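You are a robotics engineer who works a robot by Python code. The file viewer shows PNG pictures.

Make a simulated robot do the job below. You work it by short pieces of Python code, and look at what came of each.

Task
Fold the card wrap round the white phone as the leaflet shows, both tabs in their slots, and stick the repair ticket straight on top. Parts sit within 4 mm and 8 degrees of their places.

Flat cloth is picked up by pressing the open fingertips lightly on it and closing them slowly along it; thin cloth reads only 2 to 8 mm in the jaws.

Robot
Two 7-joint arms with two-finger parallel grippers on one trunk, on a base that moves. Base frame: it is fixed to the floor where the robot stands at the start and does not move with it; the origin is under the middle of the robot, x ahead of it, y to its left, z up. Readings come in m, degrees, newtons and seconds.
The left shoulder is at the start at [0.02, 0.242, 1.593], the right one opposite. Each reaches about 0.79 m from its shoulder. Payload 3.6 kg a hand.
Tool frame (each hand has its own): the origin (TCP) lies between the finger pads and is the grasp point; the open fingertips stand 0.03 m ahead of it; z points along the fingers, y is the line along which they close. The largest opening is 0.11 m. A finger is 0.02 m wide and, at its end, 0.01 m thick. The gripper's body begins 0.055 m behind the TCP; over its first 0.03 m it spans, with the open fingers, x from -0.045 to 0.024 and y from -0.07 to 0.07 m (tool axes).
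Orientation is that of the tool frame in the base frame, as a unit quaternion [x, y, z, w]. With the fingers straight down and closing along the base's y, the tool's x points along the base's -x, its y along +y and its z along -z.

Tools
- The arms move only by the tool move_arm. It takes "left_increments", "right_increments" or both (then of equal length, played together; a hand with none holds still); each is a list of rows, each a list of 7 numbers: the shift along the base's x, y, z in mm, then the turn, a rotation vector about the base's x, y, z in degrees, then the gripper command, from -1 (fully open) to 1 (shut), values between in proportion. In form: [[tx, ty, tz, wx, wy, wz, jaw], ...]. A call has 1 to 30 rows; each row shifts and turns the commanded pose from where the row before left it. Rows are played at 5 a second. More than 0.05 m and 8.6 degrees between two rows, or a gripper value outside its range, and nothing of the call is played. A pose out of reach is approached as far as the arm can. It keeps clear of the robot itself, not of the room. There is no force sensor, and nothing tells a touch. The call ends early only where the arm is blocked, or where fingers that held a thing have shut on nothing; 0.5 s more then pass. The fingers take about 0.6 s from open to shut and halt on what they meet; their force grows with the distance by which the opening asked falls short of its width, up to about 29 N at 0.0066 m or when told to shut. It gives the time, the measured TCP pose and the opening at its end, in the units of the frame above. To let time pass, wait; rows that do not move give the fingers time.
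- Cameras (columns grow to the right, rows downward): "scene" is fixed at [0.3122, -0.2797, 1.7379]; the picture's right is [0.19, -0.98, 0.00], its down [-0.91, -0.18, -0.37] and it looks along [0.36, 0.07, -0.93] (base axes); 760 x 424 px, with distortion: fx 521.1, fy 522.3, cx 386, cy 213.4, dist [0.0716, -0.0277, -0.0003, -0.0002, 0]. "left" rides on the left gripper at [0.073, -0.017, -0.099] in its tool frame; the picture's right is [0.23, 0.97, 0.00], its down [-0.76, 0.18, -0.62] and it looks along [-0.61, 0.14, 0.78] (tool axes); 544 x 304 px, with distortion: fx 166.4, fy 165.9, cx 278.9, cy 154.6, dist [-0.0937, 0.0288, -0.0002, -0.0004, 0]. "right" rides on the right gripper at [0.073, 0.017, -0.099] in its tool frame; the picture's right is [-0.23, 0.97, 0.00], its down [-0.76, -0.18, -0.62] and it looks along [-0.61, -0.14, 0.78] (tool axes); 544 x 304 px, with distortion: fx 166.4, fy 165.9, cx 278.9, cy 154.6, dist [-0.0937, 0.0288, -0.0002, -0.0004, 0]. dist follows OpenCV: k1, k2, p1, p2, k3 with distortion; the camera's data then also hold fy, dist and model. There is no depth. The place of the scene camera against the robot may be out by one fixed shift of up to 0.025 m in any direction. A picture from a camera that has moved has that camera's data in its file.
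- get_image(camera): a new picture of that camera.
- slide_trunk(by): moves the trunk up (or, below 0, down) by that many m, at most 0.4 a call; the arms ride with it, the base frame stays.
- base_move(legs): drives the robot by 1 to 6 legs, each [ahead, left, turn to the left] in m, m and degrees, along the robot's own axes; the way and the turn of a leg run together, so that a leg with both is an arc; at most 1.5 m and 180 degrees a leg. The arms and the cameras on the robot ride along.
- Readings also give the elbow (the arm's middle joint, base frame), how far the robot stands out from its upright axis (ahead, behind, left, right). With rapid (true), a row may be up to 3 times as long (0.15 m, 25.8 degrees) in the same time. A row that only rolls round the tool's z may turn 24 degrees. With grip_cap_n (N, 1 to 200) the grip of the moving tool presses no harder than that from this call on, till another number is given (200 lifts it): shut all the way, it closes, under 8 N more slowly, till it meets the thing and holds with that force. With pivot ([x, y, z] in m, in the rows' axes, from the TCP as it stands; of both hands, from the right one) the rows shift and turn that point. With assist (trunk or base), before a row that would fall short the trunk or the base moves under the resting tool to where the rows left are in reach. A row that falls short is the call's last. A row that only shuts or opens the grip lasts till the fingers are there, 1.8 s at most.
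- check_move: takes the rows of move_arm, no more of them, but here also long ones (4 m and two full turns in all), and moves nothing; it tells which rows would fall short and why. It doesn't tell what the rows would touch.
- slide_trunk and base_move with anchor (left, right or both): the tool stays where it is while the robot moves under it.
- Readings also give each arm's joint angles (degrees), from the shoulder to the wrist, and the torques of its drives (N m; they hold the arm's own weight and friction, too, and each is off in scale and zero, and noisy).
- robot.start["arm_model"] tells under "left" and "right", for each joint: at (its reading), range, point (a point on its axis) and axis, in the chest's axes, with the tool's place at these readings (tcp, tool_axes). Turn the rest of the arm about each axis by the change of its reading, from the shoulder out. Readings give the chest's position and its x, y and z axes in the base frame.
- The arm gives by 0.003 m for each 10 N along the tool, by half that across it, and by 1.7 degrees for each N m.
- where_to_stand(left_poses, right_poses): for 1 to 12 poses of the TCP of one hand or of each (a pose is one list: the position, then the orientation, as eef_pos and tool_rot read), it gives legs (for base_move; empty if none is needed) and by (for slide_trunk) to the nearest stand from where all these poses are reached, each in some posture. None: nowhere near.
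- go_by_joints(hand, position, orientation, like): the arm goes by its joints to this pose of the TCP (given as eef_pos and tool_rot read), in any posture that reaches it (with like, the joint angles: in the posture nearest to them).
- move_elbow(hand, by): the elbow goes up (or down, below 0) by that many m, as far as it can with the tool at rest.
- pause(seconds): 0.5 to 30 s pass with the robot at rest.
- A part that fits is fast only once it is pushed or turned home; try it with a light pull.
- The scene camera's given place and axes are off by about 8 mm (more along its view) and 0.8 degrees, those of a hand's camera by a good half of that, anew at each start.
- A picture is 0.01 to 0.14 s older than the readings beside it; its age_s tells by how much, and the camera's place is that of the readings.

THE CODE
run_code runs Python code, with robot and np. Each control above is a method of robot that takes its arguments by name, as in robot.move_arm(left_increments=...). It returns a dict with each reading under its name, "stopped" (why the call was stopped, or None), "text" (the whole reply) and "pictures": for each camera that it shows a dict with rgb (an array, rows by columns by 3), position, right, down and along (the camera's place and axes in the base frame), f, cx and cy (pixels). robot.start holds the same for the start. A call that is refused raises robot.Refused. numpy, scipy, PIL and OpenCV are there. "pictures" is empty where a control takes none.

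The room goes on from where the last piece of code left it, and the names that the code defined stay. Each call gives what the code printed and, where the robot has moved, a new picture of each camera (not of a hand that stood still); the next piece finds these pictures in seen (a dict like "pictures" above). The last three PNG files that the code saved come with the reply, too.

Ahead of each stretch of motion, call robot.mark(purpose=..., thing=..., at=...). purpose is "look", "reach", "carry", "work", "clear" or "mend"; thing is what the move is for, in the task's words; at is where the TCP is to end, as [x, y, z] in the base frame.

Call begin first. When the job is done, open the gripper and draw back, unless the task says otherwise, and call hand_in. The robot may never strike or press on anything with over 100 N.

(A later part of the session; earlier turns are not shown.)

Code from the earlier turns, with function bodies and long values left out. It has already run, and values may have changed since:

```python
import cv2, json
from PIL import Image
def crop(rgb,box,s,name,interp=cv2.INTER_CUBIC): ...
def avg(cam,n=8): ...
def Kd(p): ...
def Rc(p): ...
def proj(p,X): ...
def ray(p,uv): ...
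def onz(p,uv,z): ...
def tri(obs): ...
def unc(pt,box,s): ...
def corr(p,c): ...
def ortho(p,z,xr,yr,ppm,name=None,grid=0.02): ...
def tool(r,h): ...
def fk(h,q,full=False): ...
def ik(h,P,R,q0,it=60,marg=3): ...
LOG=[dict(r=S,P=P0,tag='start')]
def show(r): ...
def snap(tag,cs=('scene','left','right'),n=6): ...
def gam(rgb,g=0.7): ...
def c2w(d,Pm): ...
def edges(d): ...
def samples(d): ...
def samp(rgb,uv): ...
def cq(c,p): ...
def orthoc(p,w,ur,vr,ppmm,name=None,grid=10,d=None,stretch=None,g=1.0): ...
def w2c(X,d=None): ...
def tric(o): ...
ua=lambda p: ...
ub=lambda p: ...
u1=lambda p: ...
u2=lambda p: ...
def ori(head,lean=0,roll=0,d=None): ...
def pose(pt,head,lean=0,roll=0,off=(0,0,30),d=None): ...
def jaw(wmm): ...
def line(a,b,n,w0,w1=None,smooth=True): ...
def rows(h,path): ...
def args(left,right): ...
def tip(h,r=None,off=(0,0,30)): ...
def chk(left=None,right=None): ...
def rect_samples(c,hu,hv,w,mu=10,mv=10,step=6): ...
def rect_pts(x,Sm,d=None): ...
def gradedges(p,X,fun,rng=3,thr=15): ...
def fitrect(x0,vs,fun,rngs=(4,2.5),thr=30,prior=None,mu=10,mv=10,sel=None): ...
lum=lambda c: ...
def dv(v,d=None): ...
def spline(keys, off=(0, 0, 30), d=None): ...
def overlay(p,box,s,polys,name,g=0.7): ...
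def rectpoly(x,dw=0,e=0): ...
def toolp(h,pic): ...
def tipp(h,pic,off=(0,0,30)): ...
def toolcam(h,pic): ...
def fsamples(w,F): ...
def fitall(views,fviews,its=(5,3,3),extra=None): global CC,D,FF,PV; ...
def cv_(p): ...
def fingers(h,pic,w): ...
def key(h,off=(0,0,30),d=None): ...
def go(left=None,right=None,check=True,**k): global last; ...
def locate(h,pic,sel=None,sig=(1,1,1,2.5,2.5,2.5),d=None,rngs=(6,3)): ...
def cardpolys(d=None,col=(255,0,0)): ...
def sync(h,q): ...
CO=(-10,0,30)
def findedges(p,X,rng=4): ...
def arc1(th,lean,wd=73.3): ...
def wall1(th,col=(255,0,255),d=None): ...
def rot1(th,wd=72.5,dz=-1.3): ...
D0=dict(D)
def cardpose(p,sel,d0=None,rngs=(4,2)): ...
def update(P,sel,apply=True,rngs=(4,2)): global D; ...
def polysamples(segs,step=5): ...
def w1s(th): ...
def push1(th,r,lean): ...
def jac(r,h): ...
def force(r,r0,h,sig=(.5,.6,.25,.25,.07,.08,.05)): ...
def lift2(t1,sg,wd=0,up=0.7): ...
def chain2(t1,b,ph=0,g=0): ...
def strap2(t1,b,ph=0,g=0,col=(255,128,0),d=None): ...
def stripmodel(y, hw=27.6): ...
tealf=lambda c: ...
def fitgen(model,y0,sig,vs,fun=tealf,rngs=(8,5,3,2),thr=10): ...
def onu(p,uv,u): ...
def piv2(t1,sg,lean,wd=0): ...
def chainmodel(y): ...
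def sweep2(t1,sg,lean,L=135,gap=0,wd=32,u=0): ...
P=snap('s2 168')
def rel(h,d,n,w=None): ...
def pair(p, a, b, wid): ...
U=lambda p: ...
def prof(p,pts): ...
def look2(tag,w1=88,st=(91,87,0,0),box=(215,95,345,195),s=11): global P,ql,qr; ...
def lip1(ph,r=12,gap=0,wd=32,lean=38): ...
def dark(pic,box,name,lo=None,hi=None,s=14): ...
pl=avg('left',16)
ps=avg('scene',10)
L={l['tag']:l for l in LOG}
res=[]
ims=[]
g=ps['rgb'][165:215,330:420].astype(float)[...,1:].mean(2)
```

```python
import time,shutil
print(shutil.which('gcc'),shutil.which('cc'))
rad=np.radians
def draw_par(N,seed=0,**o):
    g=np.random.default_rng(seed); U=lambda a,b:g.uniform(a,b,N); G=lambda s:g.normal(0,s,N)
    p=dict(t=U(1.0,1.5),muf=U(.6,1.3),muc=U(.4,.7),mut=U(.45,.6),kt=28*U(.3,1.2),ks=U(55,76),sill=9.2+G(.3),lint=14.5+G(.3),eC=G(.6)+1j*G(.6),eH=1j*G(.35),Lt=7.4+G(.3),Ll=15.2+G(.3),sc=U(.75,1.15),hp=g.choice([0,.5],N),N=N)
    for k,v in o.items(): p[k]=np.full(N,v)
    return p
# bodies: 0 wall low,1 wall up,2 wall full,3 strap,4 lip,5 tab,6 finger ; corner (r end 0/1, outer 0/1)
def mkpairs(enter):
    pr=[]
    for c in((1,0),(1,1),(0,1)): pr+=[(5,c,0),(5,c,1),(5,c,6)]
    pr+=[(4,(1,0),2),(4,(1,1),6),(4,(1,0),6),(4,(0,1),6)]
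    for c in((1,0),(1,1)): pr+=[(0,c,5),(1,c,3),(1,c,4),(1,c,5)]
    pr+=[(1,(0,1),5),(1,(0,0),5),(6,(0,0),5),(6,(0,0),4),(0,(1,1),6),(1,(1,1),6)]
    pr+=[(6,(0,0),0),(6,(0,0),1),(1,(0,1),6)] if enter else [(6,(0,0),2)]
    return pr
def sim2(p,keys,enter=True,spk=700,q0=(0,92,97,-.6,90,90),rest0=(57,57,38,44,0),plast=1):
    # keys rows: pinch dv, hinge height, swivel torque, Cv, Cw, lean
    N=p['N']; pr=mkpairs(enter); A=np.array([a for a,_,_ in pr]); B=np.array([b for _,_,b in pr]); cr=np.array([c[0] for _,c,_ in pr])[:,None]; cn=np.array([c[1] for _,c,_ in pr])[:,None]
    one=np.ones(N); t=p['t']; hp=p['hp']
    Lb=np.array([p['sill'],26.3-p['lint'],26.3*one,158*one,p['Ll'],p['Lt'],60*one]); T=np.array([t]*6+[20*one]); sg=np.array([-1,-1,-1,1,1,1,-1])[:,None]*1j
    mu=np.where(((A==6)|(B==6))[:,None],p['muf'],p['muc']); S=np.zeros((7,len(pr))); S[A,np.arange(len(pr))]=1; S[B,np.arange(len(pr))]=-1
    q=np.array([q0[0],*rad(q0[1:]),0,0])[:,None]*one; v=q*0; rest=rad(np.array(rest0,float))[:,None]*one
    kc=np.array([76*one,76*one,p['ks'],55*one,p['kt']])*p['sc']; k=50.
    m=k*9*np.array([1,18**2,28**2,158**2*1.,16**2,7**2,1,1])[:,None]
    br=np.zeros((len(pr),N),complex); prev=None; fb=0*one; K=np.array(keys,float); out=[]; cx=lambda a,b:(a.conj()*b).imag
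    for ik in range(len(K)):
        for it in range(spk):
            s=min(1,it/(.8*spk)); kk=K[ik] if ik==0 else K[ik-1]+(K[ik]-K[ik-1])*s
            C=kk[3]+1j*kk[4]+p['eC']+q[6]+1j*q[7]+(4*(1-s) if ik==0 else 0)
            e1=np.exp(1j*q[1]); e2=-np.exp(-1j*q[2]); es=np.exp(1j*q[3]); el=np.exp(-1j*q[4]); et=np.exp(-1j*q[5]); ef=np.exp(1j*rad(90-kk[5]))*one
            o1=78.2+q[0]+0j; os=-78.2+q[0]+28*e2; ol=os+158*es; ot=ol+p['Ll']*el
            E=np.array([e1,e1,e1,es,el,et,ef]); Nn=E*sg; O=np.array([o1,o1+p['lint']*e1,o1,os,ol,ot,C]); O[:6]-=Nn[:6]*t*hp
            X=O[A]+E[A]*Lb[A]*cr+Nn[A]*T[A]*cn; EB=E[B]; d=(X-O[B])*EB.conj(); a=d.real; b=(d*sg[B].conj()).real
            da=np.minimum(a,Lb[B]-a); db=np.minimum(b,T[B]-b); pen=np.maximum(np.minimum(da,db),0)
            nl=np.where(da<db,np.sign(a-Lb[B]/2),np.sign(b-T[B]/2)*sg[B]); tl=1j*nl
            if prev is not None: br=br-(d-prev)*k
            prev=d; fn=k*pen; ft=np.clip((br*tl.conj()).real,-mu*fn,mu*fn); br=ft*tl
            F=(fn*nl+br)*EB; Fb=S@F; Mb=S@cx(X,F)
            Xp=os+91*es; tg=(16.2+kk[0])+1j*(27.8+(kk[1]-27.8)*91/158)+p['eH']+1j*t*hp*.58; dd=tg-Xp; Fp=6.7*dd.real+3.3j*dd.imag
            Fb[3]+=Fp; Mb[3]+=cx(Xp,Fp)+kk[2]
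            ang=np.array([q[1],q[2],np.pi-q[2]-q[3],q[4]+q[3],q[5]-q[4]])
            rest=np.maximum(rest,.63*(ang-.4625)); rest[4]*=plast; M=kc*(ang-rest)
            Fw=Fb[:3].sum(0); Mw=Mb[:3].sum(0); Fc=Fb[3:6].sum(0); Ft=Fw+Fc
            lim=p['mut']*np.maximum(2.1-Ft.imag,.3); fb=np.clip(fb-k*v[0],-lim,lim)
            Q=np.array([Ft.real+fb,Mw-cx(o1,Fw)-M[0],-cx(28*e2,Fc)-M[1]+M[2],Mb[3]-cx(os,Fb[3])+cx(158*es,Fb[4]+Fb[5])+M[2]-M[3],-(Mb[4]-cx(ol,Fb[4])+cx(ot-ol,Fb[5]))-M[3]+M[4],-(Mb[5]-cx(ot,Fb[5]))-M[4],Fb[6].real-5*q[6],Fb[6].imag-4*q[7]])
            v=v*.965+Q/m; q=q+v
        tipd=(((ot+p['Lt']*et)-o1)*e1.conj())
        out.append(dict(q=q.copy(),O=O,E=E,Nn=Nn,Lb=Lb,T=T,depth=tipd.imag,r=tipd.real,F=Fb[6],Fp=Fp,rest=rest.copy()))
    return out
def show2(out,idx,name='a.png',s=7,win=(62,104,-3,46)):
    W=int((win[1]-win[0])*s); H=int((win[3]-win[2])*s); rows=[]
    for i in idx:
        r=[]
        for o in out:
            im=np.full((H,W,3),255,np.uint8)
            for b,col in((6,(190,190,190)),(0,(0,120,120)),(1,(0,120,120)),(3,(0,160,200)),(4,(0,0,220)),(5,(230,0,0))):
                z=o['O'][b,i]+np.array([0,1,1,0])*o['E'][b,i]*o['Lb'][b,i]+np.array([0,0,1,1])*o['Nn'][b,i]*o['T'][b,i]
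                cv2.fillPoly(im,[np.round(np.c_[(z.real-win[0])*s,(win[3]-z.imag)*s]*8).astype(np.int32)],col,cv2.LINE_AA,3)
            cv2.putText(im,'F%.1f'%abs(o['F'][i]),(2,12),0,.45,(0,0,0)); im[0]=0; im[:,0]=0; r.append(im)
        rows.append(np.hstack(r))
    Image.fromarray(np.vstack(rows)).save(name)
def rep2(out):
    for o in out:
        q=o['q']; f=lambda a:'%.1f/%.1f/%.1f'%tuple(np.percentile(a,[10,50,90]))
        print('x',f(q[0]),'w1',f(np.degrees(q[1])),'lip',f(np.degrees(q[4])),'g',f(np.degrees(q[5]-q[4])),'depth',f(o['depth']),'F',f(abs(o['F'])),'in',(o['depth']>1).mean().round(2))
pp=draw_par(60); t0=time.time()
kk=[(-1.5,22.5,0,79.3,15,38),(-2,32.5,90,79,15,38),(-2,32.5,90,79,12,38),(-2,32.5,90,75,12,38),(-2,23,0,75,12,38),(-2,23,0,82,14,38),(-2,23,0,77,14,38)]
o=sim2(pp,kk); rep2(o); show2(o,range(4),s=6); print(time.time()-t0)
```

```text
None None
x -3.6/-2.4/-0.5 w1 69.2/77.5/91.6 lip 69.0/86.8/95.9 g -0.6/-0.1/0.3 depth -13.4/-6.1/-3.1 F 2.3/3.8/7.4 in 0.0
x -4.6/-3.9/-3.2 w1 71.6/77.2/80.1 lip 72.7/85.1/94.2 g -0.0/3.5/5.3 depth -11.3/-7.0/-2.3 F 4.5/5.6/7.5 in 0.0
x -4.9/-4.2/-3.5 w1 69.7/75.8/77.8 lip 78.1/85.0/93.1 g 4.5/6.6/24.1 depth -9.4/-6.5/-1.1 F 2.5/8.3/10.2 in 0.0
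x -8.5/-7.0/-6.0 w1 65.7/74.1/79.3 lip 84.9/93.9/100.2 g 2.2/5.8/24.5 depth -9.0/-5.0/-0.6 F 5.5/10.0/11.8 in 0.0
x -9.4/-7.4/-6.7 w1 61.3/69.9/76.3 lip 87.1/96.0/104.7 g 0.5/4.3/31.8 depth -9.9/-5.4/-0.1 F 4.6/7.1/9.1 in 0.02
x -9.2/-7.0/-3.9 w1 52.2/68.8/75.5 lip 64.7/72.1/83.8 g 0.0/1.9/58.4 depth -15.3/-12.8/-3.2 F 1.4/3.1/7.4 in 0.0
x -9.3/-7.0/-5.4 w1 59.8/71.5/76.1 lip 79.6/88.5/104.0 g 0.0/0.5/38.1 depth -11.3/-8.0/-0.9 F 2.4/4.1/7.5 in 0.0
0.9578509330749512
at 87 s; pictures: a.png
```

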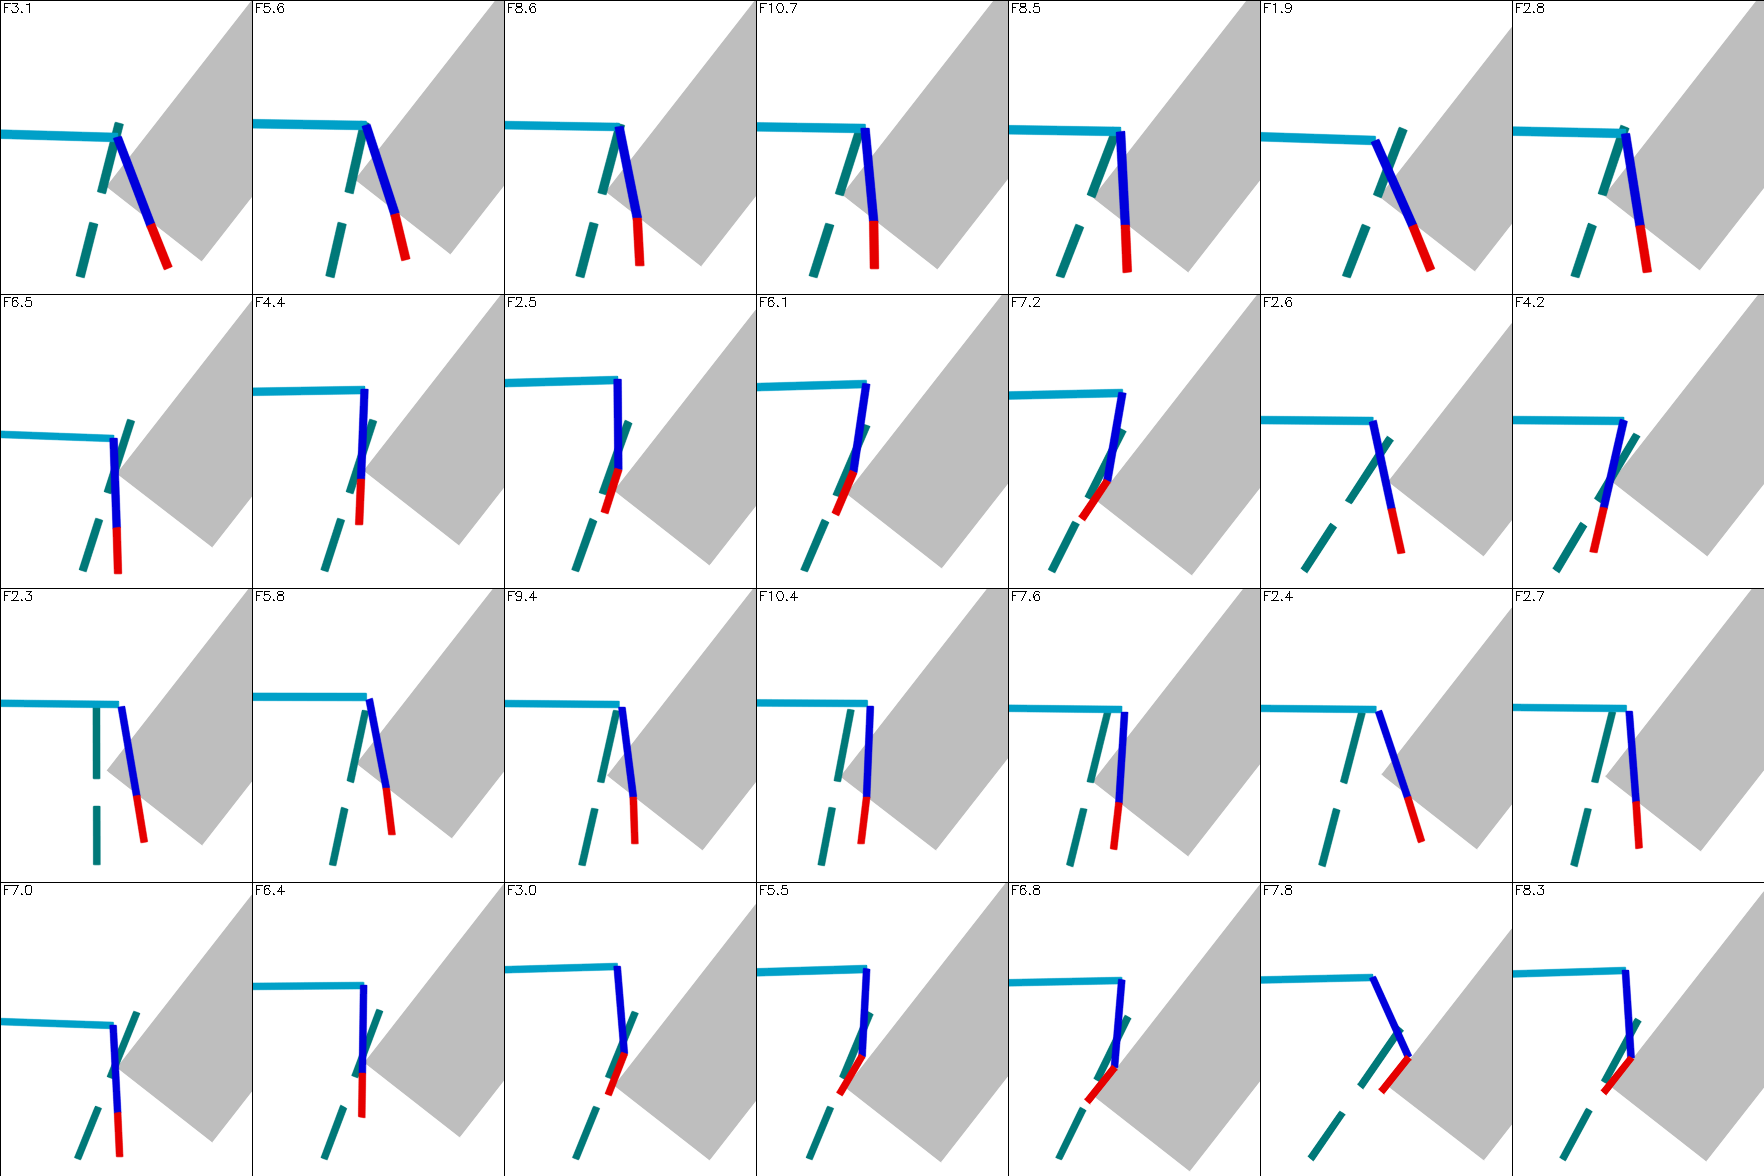

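```python
def sim2(p,keys,enter=True,spk=900,q0=(0,92,96,-.2,44,44),rest0=(57,57,38,44,0),plast=1,hold=0,back=14):
    N=p['N']; pr=mkpairs(enter); A=np.array([a for a,_,_ in pr]); B=np.array([b for _,_,b in pr]); cr=np.array([c[0] for _,c,_ in pr])[:,None]; cn=np.array([c[1] for _,c,_ in pr])[:,None]
    one=np.ones(N); t=p['t']; hp=p['hp']
    Lb=np.array([p['sill'],26.3-p['lint'],26.3*one,158*one,p['Ll'],p['Lt'],60*one]); T=np.array([t]*6+[20*one]); sg=np.array([-1,-1,-1,1,1,1,-1])[:,None]*1j
    x0=np.where((B==4)|(B==5),.5,0)[:,None]; x1=np.where(B==3,.8,0)[:,None]
    mu=np.where(((A==6)|(B==6))[:,None],p['muf'],p['muc']); S=np.zeros((7,len(pr))); S[A,np.arange(len(pr))]=1; S[B,np.arange(len(pr))]=-1
    q=np.array([q0[0],*rad(q0[1:]),0,0])[:,None]*one; v=q*0; rest=rad(np.array(rest0,float))[:,None]*one
    kc=np.array([76*one,76*one,p['ks'],55*one,p['kt']])*p['sc']; k=50.
    m=k*9*np.array([1,18**2,28**2,158**2*1.,16**2,7**2,1,1])[:,None]
    ft=np.zeros((len(pr),N)); side=np.zeros((1,len(pr),N),int); prev=None; fb=0*one; K=np.array(keys,float); out=[]; cx=lambda a,b:(a.conj()*b).imag
    NL=np.array([-1+0*sg[B],1+0*sg[B],-sg[B],sg[B]])*np.ones((4,len(pr),N))
    for ik in range(len(K)):
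        n_=spk*(2 if ik==0 else 1)
        for it in range(n_):
            s=min(1,it/(.8*n_)); kk=K[ik] if ik==0 else K[ik-1]+(K[ik]-K[ik-1])*s
            C=kk[3]+1j*kk[4]+p['eC']+q[6]+1j*q[7]+((back+5j)*(1-s) if ik==0 else 0)
            e1=np.exp(1j*q[1]); e2=-np.exp(-1j*q[2]); es=np.exp(1j*q[3]); el=np.exp(-1j*q[4]); et=np.exp(-1j*q[5]); ef=np.exp(1j*rad(90-kk[5]))*one
            o1=78.2+q[0]+0j; os=-78.2+q[0]+28*e2; ol=os+158*es; ot=ol+p['Ll']*el
            E=np.array([e1,e1,e1,es,el,et,ef]); Nn=E*sg; O=np.array([o1,o1+p['lint']*e1,o1,os,ol,ot,C]); O[:6]-=Nn[:6]*t*hp
            X=O[A]+E[A]*Lb[A]*cr+Nn[A]*T[A]*cn; EB=E[B]; d=(X-O[B])*EB.conj(); a=d.real; b=(d*sg[B].conj()).real
            dep=np.array([a+x0,Lb[B]+x1-a,b,T[B]-b]); ins=dep.min(0)>0; side=np.where(ins,side,dep.argmin(0)[None])
            pen=np.take_along_axis(dep,side,0)[0]*ins; nl=np.take_along_axis(NL,side,0)[0]; tl=1j*nl
            if prev is not None: ft=ft-((d-prev)*tl.conj()).real*k
            prev=d; fn=k*pen; ft=np.clip(ft,-mu*fn,mu*fn)
            F=(fn*nl+ft*tl)*EB; Fb=S@F; Mb=S@cx(X,F)
            Xp=os+91*es; tg=(16.2+kk[0])+1j*(27.8+(kk[1]-27.8)*91/158)+p['eH']+1j*t*hp*.58; dd=tg-Xp; Fp=(6.7*dd.real+3.3j*dd.imag)*(min(1,4*s) if ik==0 else 1)
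            Fb[3]+=Fp; Mb[3]+=cx(Xp,Fp)+kk[2]
            ang=np.array([q[1],q[2],np.pi-q[2]-q[3],q[4]+q[3],q[5]-q[4]])
            rest=np.maximum(rest,.63*(ang-.4625)); rest[4]*=plast; M=kc*(ang-rest)
            Fw=Fb[:3].sum(0); Mw=Mb[:3].sum(0); Fc=Fb[3:6].sum(0); Ft=Fw+Fc
            lim=p['mut']*np.maximum(2.1-Ft.imag,.3)+hold; fb=np.clip(fb-k*v[0],-lim,lim)
            Q=np.array([Ft.real+fb,Mw-cx(o1,Fw)-M[0],-cx(28*e2,Fc)-M[1]+M[2],Mb[3]-cx(os,Fb[3])+cx(158*es,Fb[4]+Fb[5])+M[2]-M[3],-(Mb[4]-cx(ol,Fb[4])+cx(ot-ol,Fb[5]))-M[3]+M[4],-(Mb[5]-cx(ot,Fb[5]))-M[4],Fb[6].real-5*q[6],Fb[6].imag-4*q[7]+30*max(0,1)*np.maximum(0,-1.4-(C+20*Nn[6]).imag)])
            v=v*.965+Q/m
            if ik==0 and s<.6: v[:2]=0
            q=q+v
        tipd=(((ot+p['Lt']*et)-o1)*e1.conj())
        out.append(dict(q=q.copy(),O=O,E=E,Nn=Nn,Lb=Lb,T=T,depth=tipd.imag,r=tipd.real,F=Fb[6],Fp=Fp,rest=rest.copy()))
    return out
kk=[(0,22.5,0,80.5,15,38),(-2,32.5,90,79,15,38),(-2,32.5,90,79,12,38),(-2,32.5,90,75,12,38),(-2,23,0,75,12,38),(-2,23,0,82,14,38),(-2,23,0,77,14,38)]
o=sim2(pp,kk); rep2(o); show2(o,range(3),s=5)
```

```text
x -0.2/-0.0/-0.0 w1 82.5/91.5/92.7 lip 96.3/98.1/101.5 g -6.9/-1.5/0.0 depth -2.0/-1.4/-1.1 F 4.6/6.2/10.7 in 0.0
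x -5.0/-4.2/-3.6 w1 77.9/78.8/80.4 lip 93.7/96.6/99.9 g -0.0/0.0/3.1 depth -3.5/-2.4/-1.4 F 4.3/5.3/6.5 in 0.0
x -5.4/-4.8/-4.0 w1 76.5/77.5/78.9 lip 94.0/96.5/99.1 g 3.5/8.1/16.7 depth -3.6/-1.7/-1.2 F 5.8/7.1/8.0 in 0.0
x -8.0/-7.1/-6.2 w1 73.5/76.0/77.9 lip 104.7/106.6/108.8 g -5.9/-1.8/0.3 depth -1.4/-1.3/-1.0 F 8.4/9.6/10.9 in 0.0
x -9.1/-8.2/-7.1 w1 69.6/71.8/73.5 lip 108.1/110.6/113.2 g -5.1/-1.9/-0.0 depth -1.4/-1.3/-1.0 F 5.0/5.8/6.7 in 0.0
x -9.0/-8.1/-6.9 w1 66.3/68.3/70.3 lip 83.1/86.0/89.3 g -0.1/0.0/0.3 depth -10.8/-9.9/-8.5 F 2.7/3.6/4.3 in 0.0
x -9.1/-8.1/-7.1 w1 68.4/70.3/72.0 lip 103.4/106.7/110.0 g -0.1/-0.0/0.2 depth -3.0/-2.3/-1.5 F 3.5/4.2/4.8 in 0.0
at 87 s; pictures: a.png
```

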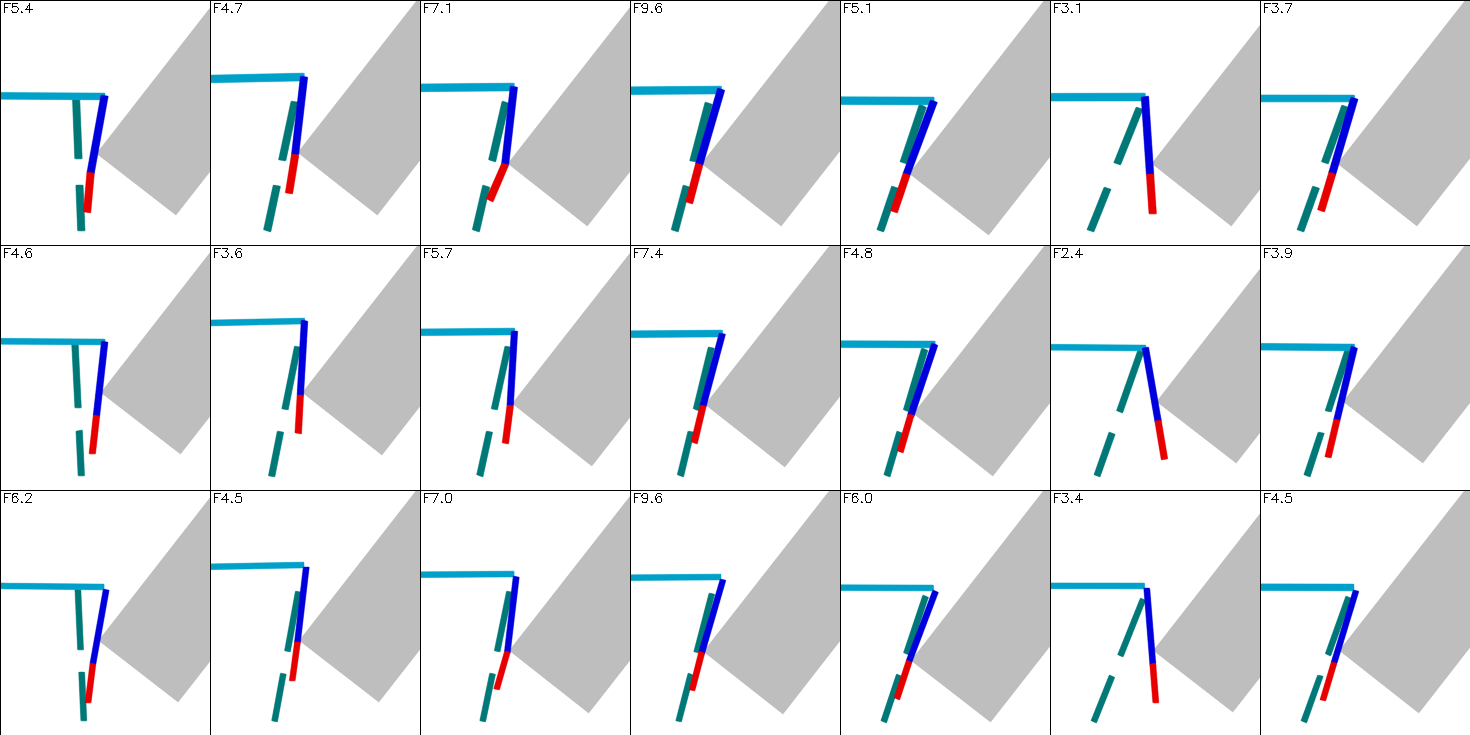

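```python
import os; print(os.cpu_count())
kk=[(0,23,0,81.5,15,38),(-2,34,90,83,12.5,42),(-2,38,90,80,12.5,42),(-2,36,90,82,16,45),(-2,34,90,85,21,45),(-2,36,90,79,14,45),(-2,30,90,79,13,45),(-2,29,90,82,13,30),(-2,28,90,76,13,30)]
o=sim2(pp,kk); rep2(o); show2(o,range(4),s=5)
```

```text
2
x -0.3/-0.1/-0.0 w1 82.0/82.6/92.5 lip 92.8/96.0/97.9 g -1.1/-0.0/0.0 depth -3.6/-2.1/-1.3 F 4.0/4.9/7.1 in 0.0
x -3.9/-3.3/-2.8 w1 77.3/78.5/79.7 lip 81.5/83.9/86.7 g 5.0/10.3/26.7 depth -7.2/-5.5/-2.9 F 5.3/6.5/7.6 in 0.0
x -4.4/-3.4/-2.7 w1 78.2/79.9/81.4 lip 89.9/92.8/94.9 g 9.4/14.8/22.7 depth -3.1/-1.4/-1.0 F 8.7/9.9/10.9 in 0.0
x -4.1/-3.4/-2.7 w1 76.7/78.3/79.6 lip 78.9/86.4/89.3 g 6.0/10.5/41.4 depth -5.4/-4.0/-2.3 F 4.5/5.5/6.6 in 0.0
x -4.2/-3.6/-2.9 w1 70.8/72.5/74.2 lip 66.1/74.1/77.4 g 0.9/2.6/24.3 depth -8.3/-7.4/-5.6 F 2.3/2.9/3.7 in 0.0
x -5.1/-4.4/-3.4 w1 77.0/78.6/79.9 lip 88.0/95.9/98.3 g 6.1/11.5/34.4 depth -3.3/-1.2/-0.2 F 5.8/8.2/9.3 in 0.0
x -5.4/-4.8/-3.6 w1 74.1/77.1/78.8 lip 87.7/96.5/98.4 g 4.3/10.0/41.1 depth -3.9/-2.0/-0.2 F 4.4/5.7/10.9 in 0.0
x -5.4/-4.8/-3.6 w1 71.0/75.5/76.7 lip 79.3/86.7/90.3 g 3.6/8.3/56.8 depth -7.4/-5.7/-0.4 F 2.7/3.8/8.3 in 0.0
x -7.7/-6.3/-4.4 w1 72.9/75.5/84.4 lip 99.4/105.2/107.5 g -1.5/0.1/40.9 depth -1.4/-1.2/-0.3 F 5.0/5.8/14.2 in 0.0
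at 87 s; pictures: a.png
```

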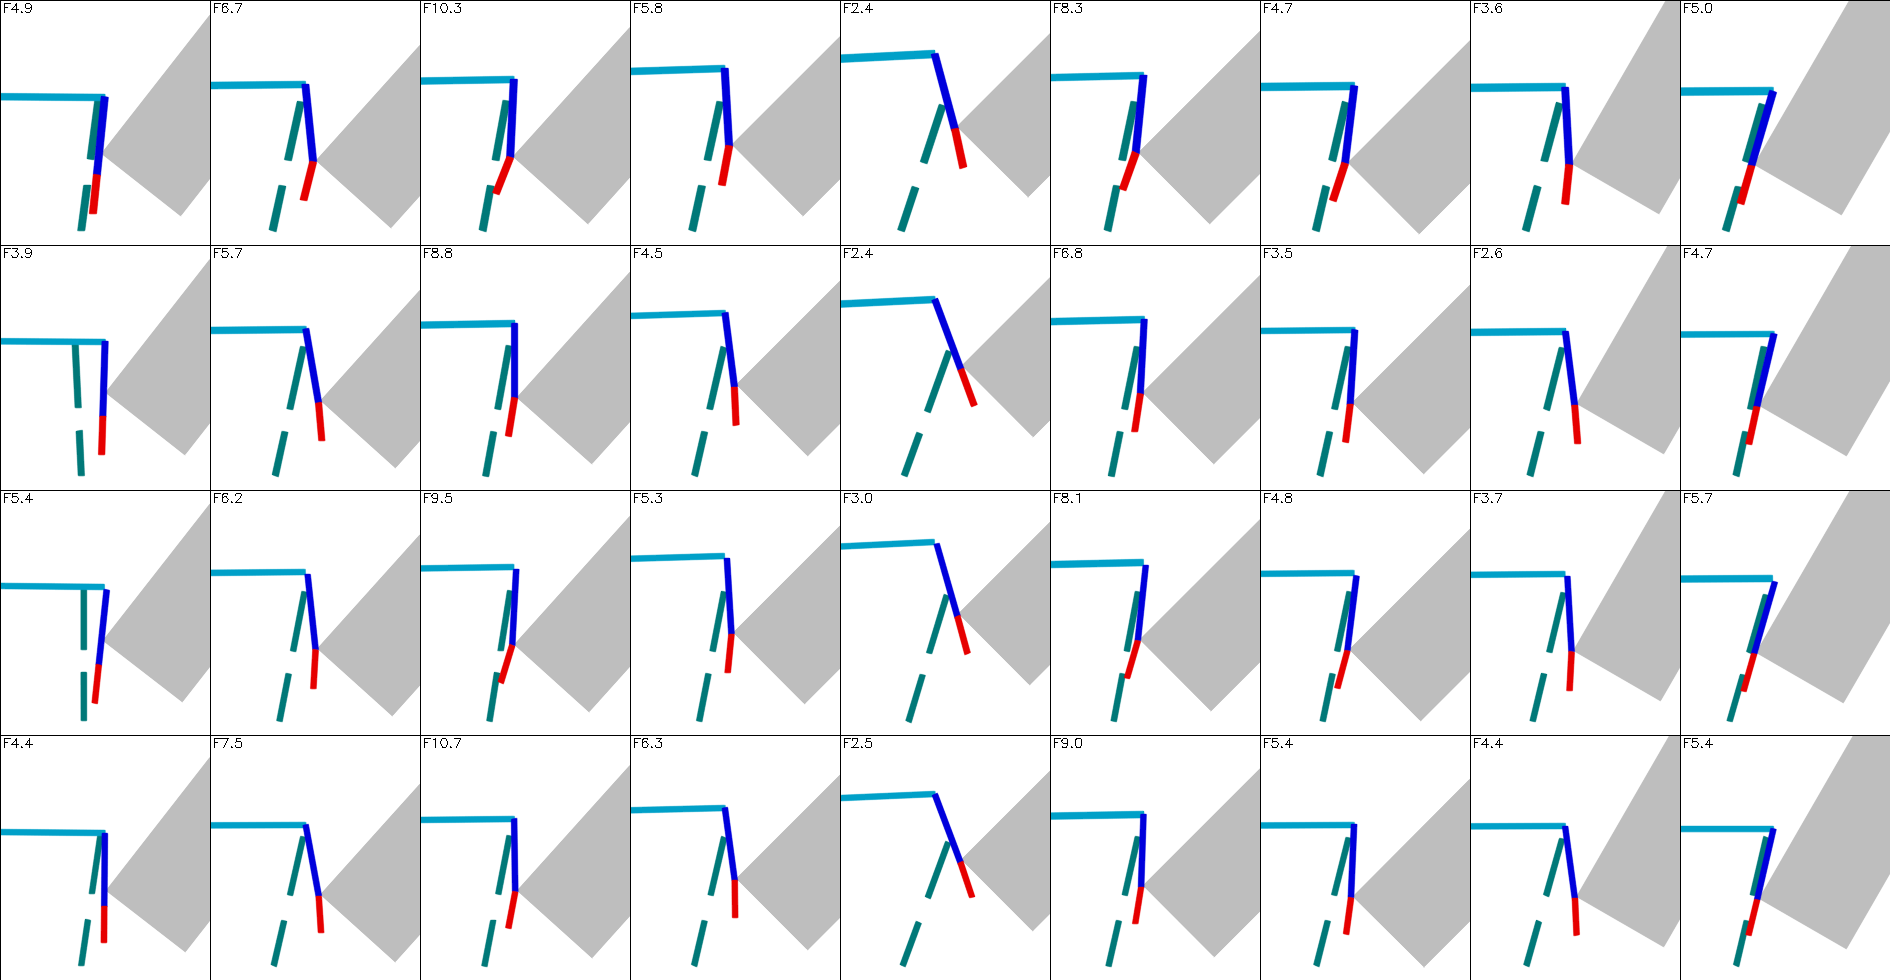

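```python
kk=[(0,23,0,104,12,35),(-2,37,90,95,12,38),(-2,37,90,88,12,38),(-2,37,90,84,11,38),(-2,37,90,80,11,38),(-2,33,90,77,11,38),(-2,28,90,77,11,38),(-2,27,90,80,11,20),(-2,26,90,74,11,20)]
o=sim2(pp,kk,back=0); rep2(o); show2(o,range(4),s=5)
```

```text
x -0.0/-0.0/-0.0 w1 79.7/91.3/91.8 lip 43.3/44.4/44.6 g -0.0/0.0/0.0 depth -22.0/-21.6/-19.5 F 0.0/0.0/0.0 in 0.0
x -0.5/-0.3/-0.0 w1 57.0/57.0/57.0 lip 40.1/40.4/40.8 g -0.0/0.0/0.1 depth -5.2/-4.5/-3.5 F 0.0/0.0/0.0 in 0.0
x -0.5/-0.3/-0.0 w1 57.0/57.0/57.0 lip 40.3/43.8/48.1 g -2.2/0.5/3.2 depth -4.1/-3.5/-2.6 F 0.0/1.8/2.8 in 0.0
x -0.5/-0.4/-0.0 w1 58.3/60.7/63.7 lip 37.8/48.6/54.4 g 3.1/15.4/54.5 depth -3.1/-2.5/-1.9 F 2.5/4.1/5.6 in 0.0
x -0.6/-0.4/-0.0 w1 70.2/73.3/76.4 lip 39.5/43.0/51.8 g 35.3/65.7/83.0 depth -5.0/-4.3/-3.6 F 3.0/4.1/6.2 in 0.0
x -0.6/-0.4/-0.1 w1 78.3/80.2/83.4 lip 35.1/43.2/48.6 g 79.7/84.8/92.7 depth -6.3/-5.3/-4.6 F 6.5/8.7/10.4 in 0.0
x -0.6/-0.4/-0.0 w1 75.4/77.3/80.4 lip 22.3/33.5/40.8 g 88.7/95.6/106.6 depth -5.7/-4.7/-4.1 F 12.1/15.0/16.9 in 0.0
x -0.6/-0.4/-0.0 w1 67.3/70.5/73.6 lip 34.8/46.4/55.6 g 55.9/65.2/77.6 depth -1.4/-1.2/-1.0 F 17.4/18.3/19.0 in 0.0
x -4.9/-0.8/-0.2 w1 83.3/94.7/105.6 lip 67.8/100.8/108.9 g 6.4/25.9/43.9 depth -8.5/-0.7/1.6 F 7.4/10.3/21.0 in 0.2
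at 87 s; pictures: a.png
```

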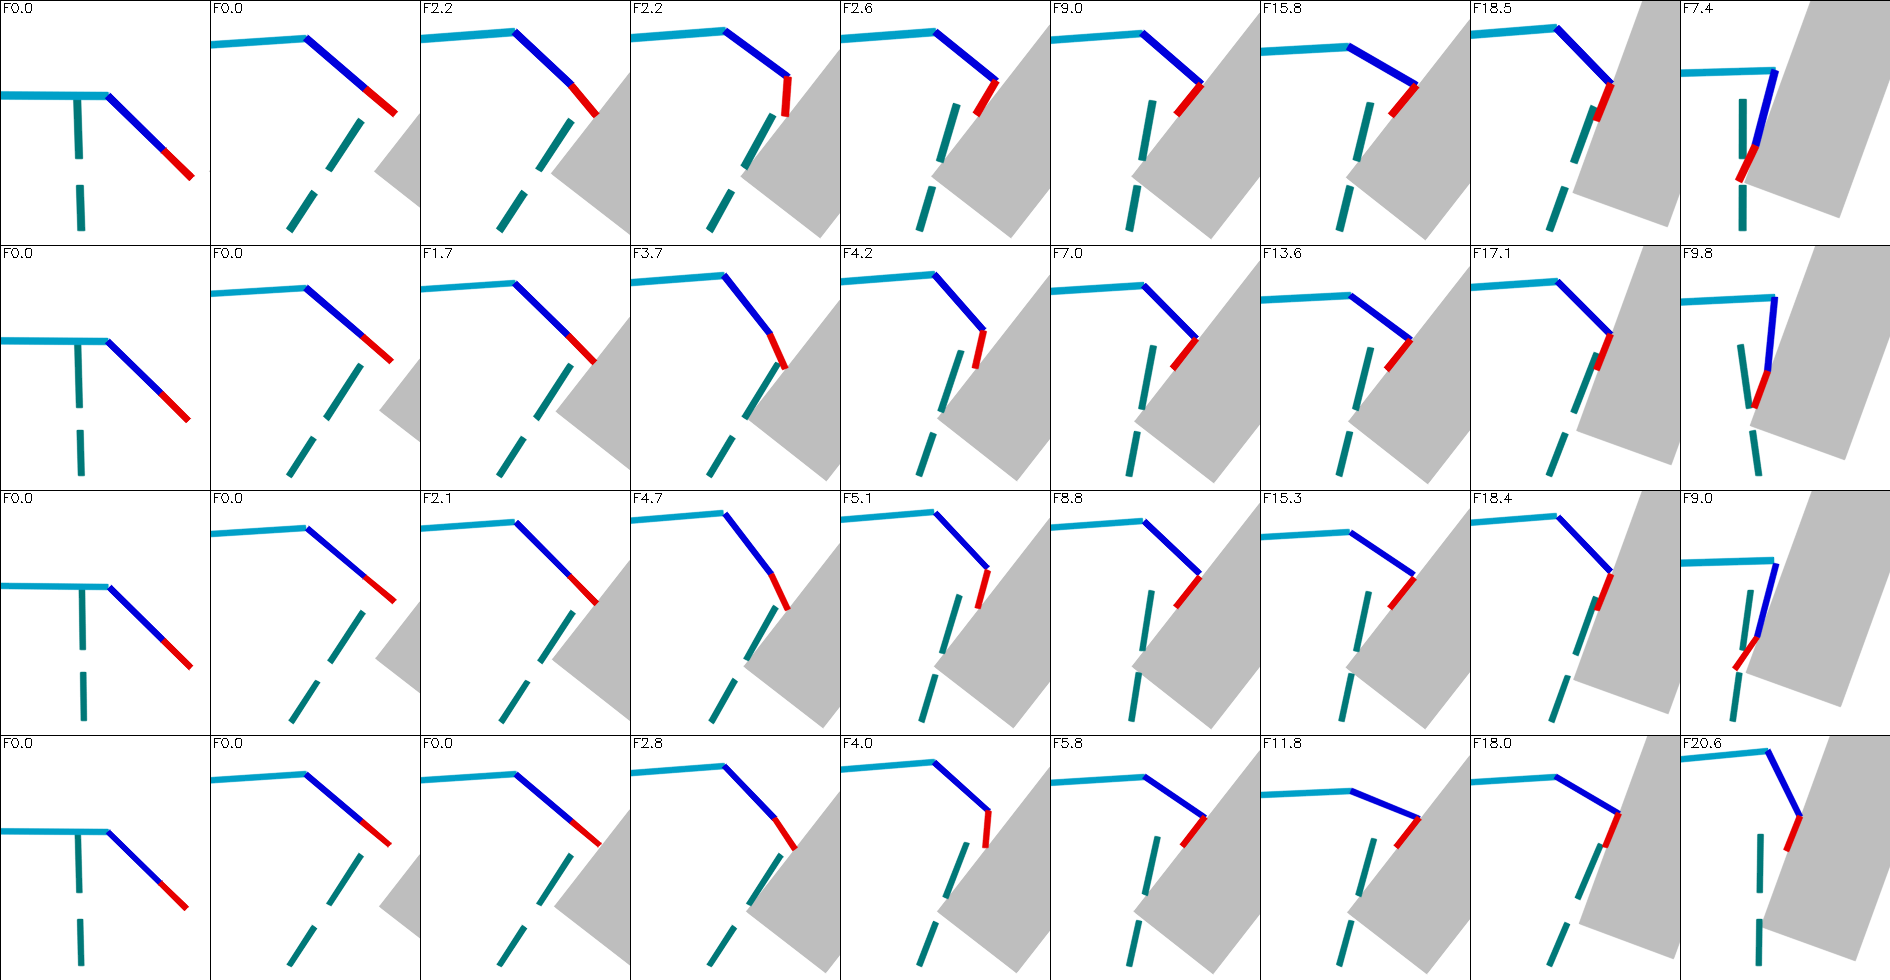

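```python
kk=[(0,23,0,104,13,38),(-2,37,90,93,15,42),(-2,37,90,80,13,45),(-2,28,90,83,14,45),(-2,36,90,97,22,30),(-2,33,90,88,20,20),(-2,33,90,82,19,20),(-2,33,90,78,19,20),(-2,23,90,77,13,20),(-7,22,90,73,13,20)]
o=sim2(pp,kk,back=0); rep2(o); show2(o,range(4),s=4.5); print(np.percentile(np.degrees(o[4]['rest'][4]),[10,50,90]))
```

```text
x -0.0/-0.0/-0.0 w1 79.7/91.3/91.8 lip 43.3/44.4/44.6 g -0.0/0.0/0.0 depth -22.0/-21.6/-19.5 F 0.0/0.0/0.0 in 0.0
x -0.6/-0.4/-0.0 w1 56.9/57.0/57.0 lip 40.1/40.4/41.5 g -0.0/0.0/0.3 depth -5.1/-4.4/-3.5 F 0.0/0.0/0.0 in 0.0
x -1.6/-0.8/-0.4 w1 73.0/75.6/79.5 lip 42.5/47.5/57.0 g 36.6/58.8/75.2 depth -6.8/-5.8/-4.5 F 3.9/5.4/7.4 in 0.0
x -1.6/-0.7/1.1 w1 65.3/67.8/74.7 lip 9.8/16.0/21.3 g 94.4/107.0/115.2 depth -5.9/-4.8/-3.9 F 4.6/6.2/9.8 in 0.0
x -0.5/11.4/13.8 w1 57.0/73.6/78.8 lip 23.3/26.9/37.9 g 33.3/41.5/48.6 depth -2.3/-1.1/0.1 F 0.0/0.7/5.2 in 0.08
x -0.5/10.9/12.0 w1 64.9/92.4/95.2 lip 33.2/37.6/53.1 g 58.2/72.9/78.1 depth -2.0/-1.5/0.3 F 4.3/7.2/9.6 in 0.08
x -0.6/10.9/12.0 w1 77.6/109.5/113.3 lip 59.2/64.4/74.9 g 36.9/47.5/52.3 depth -3.2/-2.4/-0.0 F 5.9/8.7/13.7 in 0.07
x -1.5/10.5/12.0 w1 88.6/120.5/124.7 lip 75.2/81.4/90.8 g 23.1/35.6/48.1 depth -3.8/-1.7/-0.7 F 6.8/12.5/14.5 in 0.07
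x -1.6/10.6/12.0 w1 103.6/136.3/141.1 lip 85.0/91.7/96.2 g 31.8/56.7/71.2 depth -2.0/-1.0/-0.4 F 5.0/7.9/9.8 in 0.07
x -1.7/10.4/12.0 w1 117.0/144.2/148.3 lip 78.7/86.1/90.5 g 28.2/43.3/59.2 depth -1.4/-0.8/-0.3 F 7.8/9.7/15.6 in 0.07
[44.2506 51.2036 56.1796]
at 87 s; pictures: a.png
```

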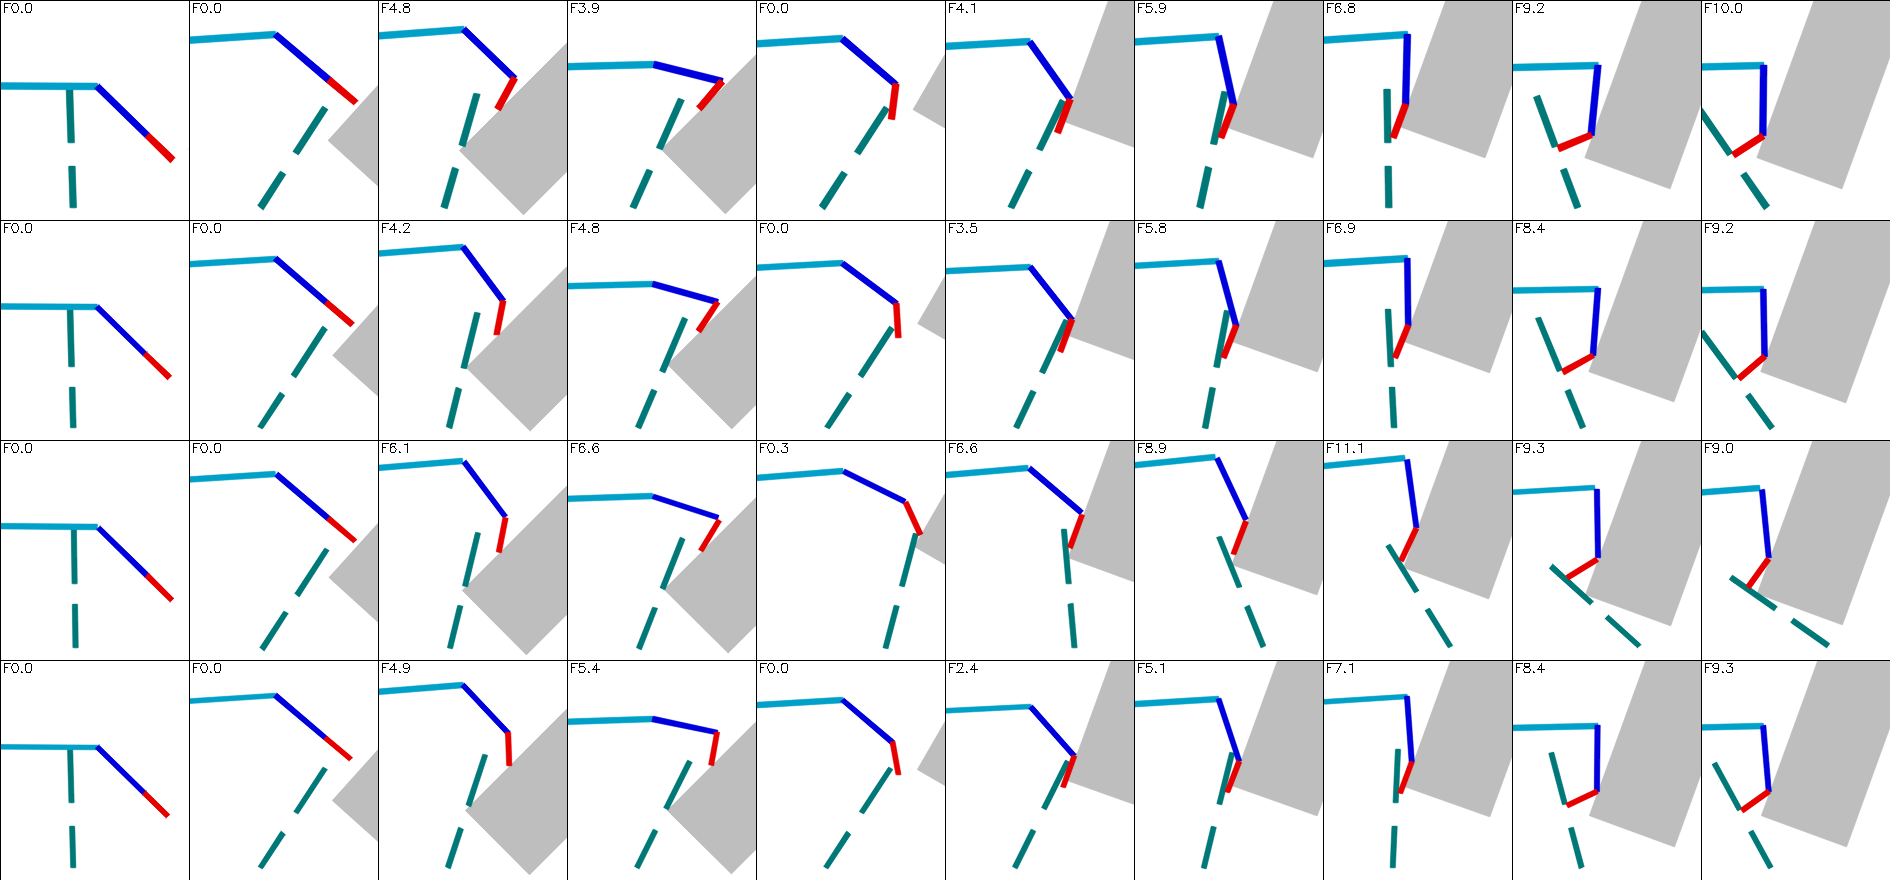

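```python
_mk=mkpairs
def mkpairs(enter):
    if enter=='sh': return [x for x in _mk(False) if not ({x[0],x[2]}=={5,6})]
    return _mk(enter)
def arcC(hv,hw,ph,r=12,n=.3): a=rad(ph); return hv+r*np.cos(a)+n*np.sin(a),hw-r*np.sin(a)+n*np.cos(a)
for g0,H in((50,33),(50,31),(65,31),(40,32)):
    kk=[(-2,35,0,*arcC(80,35,30),30)]+[(-2,H,90,*arcC(80,H,ph),30) for ph in(50,70,90,105,115)]+[(-2,23,90,*arcC(80,26,110),30),(-9,22,90,*arcC(73,26,100),30)]
    o=sim2(pp,kk,enter='sh',back=5,q0=(0,60,93,2.6,28,28+g0),rest0=(57,57,38,33,g0)); print(g0,H); rep2(o[3:])
    if (g0,H)==(50,31): show2(o,range(4),s=5)
```

```text
50 33
x -13.1/-4.2/-0.3 w1 50.0/74.3/80.5 lip 51.2/84.1/89.9 g 33.4/44.2/53.0 depth -2.0/-1.0/-0.0 F 4.7/7.0/37.4 in 0.0
x -15.2/-7.4/-0.9 w1 54.6/77.1/91.3 lip 90.3/98.4/102.7 g 2.1/24.2/35.9 depth -1.4/-0.9/-0.1 F 6.0/8.0/21.4 in 0.0
x -15.3/-8.9/-3.2 w1 64.0/80.3/91.3 lip 100.8/106.8/110.3 g -5.4/11.5/21.5 depth -1.4/-0.9/-0.2 F 6.7/8.4/12.4 in 0.0
x -21.1/-9.2/-3.2 w1 41.1/68.6/88.7 lip 95.0/107.9/112.6 g 34.3/50.0/51.8 depth -1.5/3.0/4.6 F 3.5/5.3/16.0 in 0.65
x -27.4/-9.4/-3.2 w1 37.8/82.9/105.0 lip 86.6/97.4/106.4 g 43.2/50.0/52.6 depth -1.5/4.3/4.9 F 3.8/8.2/12.5 in 0.68
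50 31
x -15.1/-9.8/-0.3 w1 43.5/64.0/78.7 lip 44.4/79.5/91.2 g 45.4/50.4/55.9 depth -3.4/-1.8/0.7 F 4.2/15.8/41.9 in 0.05
x -17.7/-9.5/-5.4 w1 46.6/72.6/78.5 lip 86.5/97.5/101.9 g 24.9/37.7/45.4 depth -1.4/-0.3/0.7 F 5.8/7.9/22.0 in 0.08
x -18.3/-9.6/-7.8 w1 51.2/78.1/82.8 lip 96.3/105.6/109.5 g 13.5/25.2/33.9 depth -1.4/-0.4/0.9 F 5.9/8.9/21.9 in 0.07
x -22.0/-9.8/-7.8 w1 33.0/67.0/71.0 lip 91.0/107.0/111.2 g 40.7/50.0/53.4 depth -1.7/2.7/4.4 F 3.7/5.4/19.9 in 0.58
x -27.8/-9.9/-7.9 w1 30.1/81.0/85.0 lip 85.6/96.3/99.9 g 49.2/50.0/54.9 depth -2.5/4.2/4.8 F 4.5/8.5/16.4 in 0.6
65 31
x -15.1/-9.2/-0.3 w1 42.6/64.2/76.7 lip 42.8/77.3/89.8 g 48.5/59.8/67.2 depth -1.8/-1.2/0.8 F 4.8/16.0/42.1 in 0.08
x -17.6/-9.3/-0.4 w1 45.1/73.9/80.4 lip 63.0/94.7/101.4 g 24.2/44.3/55.5 depth -1.4/-0.9/1.3 F 6.2/8.8/45.7 in 0.2
x -18.4/-9.8/-6.0 w1 49.1/80.7/87.2 lip 93.2/104.8/108.7 g 13.9/32.3/47.3 depth -1.4/-0.8/1.3 F 6.6/9.5/22.0 in 0.18
x -22.0/-10.0/-7.2 w1 31.8/67.7/84.8 lip 90.3/105.5/111.5 g 51.9/65.0/65.1 depth -1.4/0.9/5.6 F 3.9/6.1/20.0 in 0.5
x -27.8/-10.1/-7.3 w1 29.0/81.9/99.8 lip 83.7/95.4/99.8 g 59.0/65.0/65.0 depth -1.4/1.9/5.8 F 4.4/9.1/16.6 in 0.55
40 32
x -14.3/-4.7/-0.3 w1 46.0/66.5/81.1 lip 44.2/81.2/90.9 g 32.7/40.4/46.1 depth -3.9/-2.6/0.4 F 4.4/15.3/39.0 in 0.0
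x -16.7/-7.8/-0.8 w1 50.1/75.2/79.8 lip 89.4/98.7/102.1 g 2.2/24.4/39.2 depth -1.4/-0.8/0.1 F 5.9/7.5/21.2 in 0.0
x -16.6/-9.0/-2.3 w1 59.2/79.1/93.5 lip 100.9/106.7/110.1 g -1.5/12.8/24.8 depth -1.4/-0.8/0.2 F 6.1/7.8/11.0 in 0.0
x -21.0/-9.1/-2.9 w1 40.3/68.8/88.5 lip 95.2/107.0/111.5 g 35.8/40.4/49.9 depth -1.8/2.1/3.7 F 3.7/5.7/15.1 in 0.55
x -27.3/-9.2/-2.9 w1 37.3/83.4/107.3 lip 86.2/96.4/98.9 g 40.0/42.4/52.1 depth -2.3/3.5/4.4 F 5.2/8.8/12.5 in 0.62
at 87 s; pictures: a.png
```

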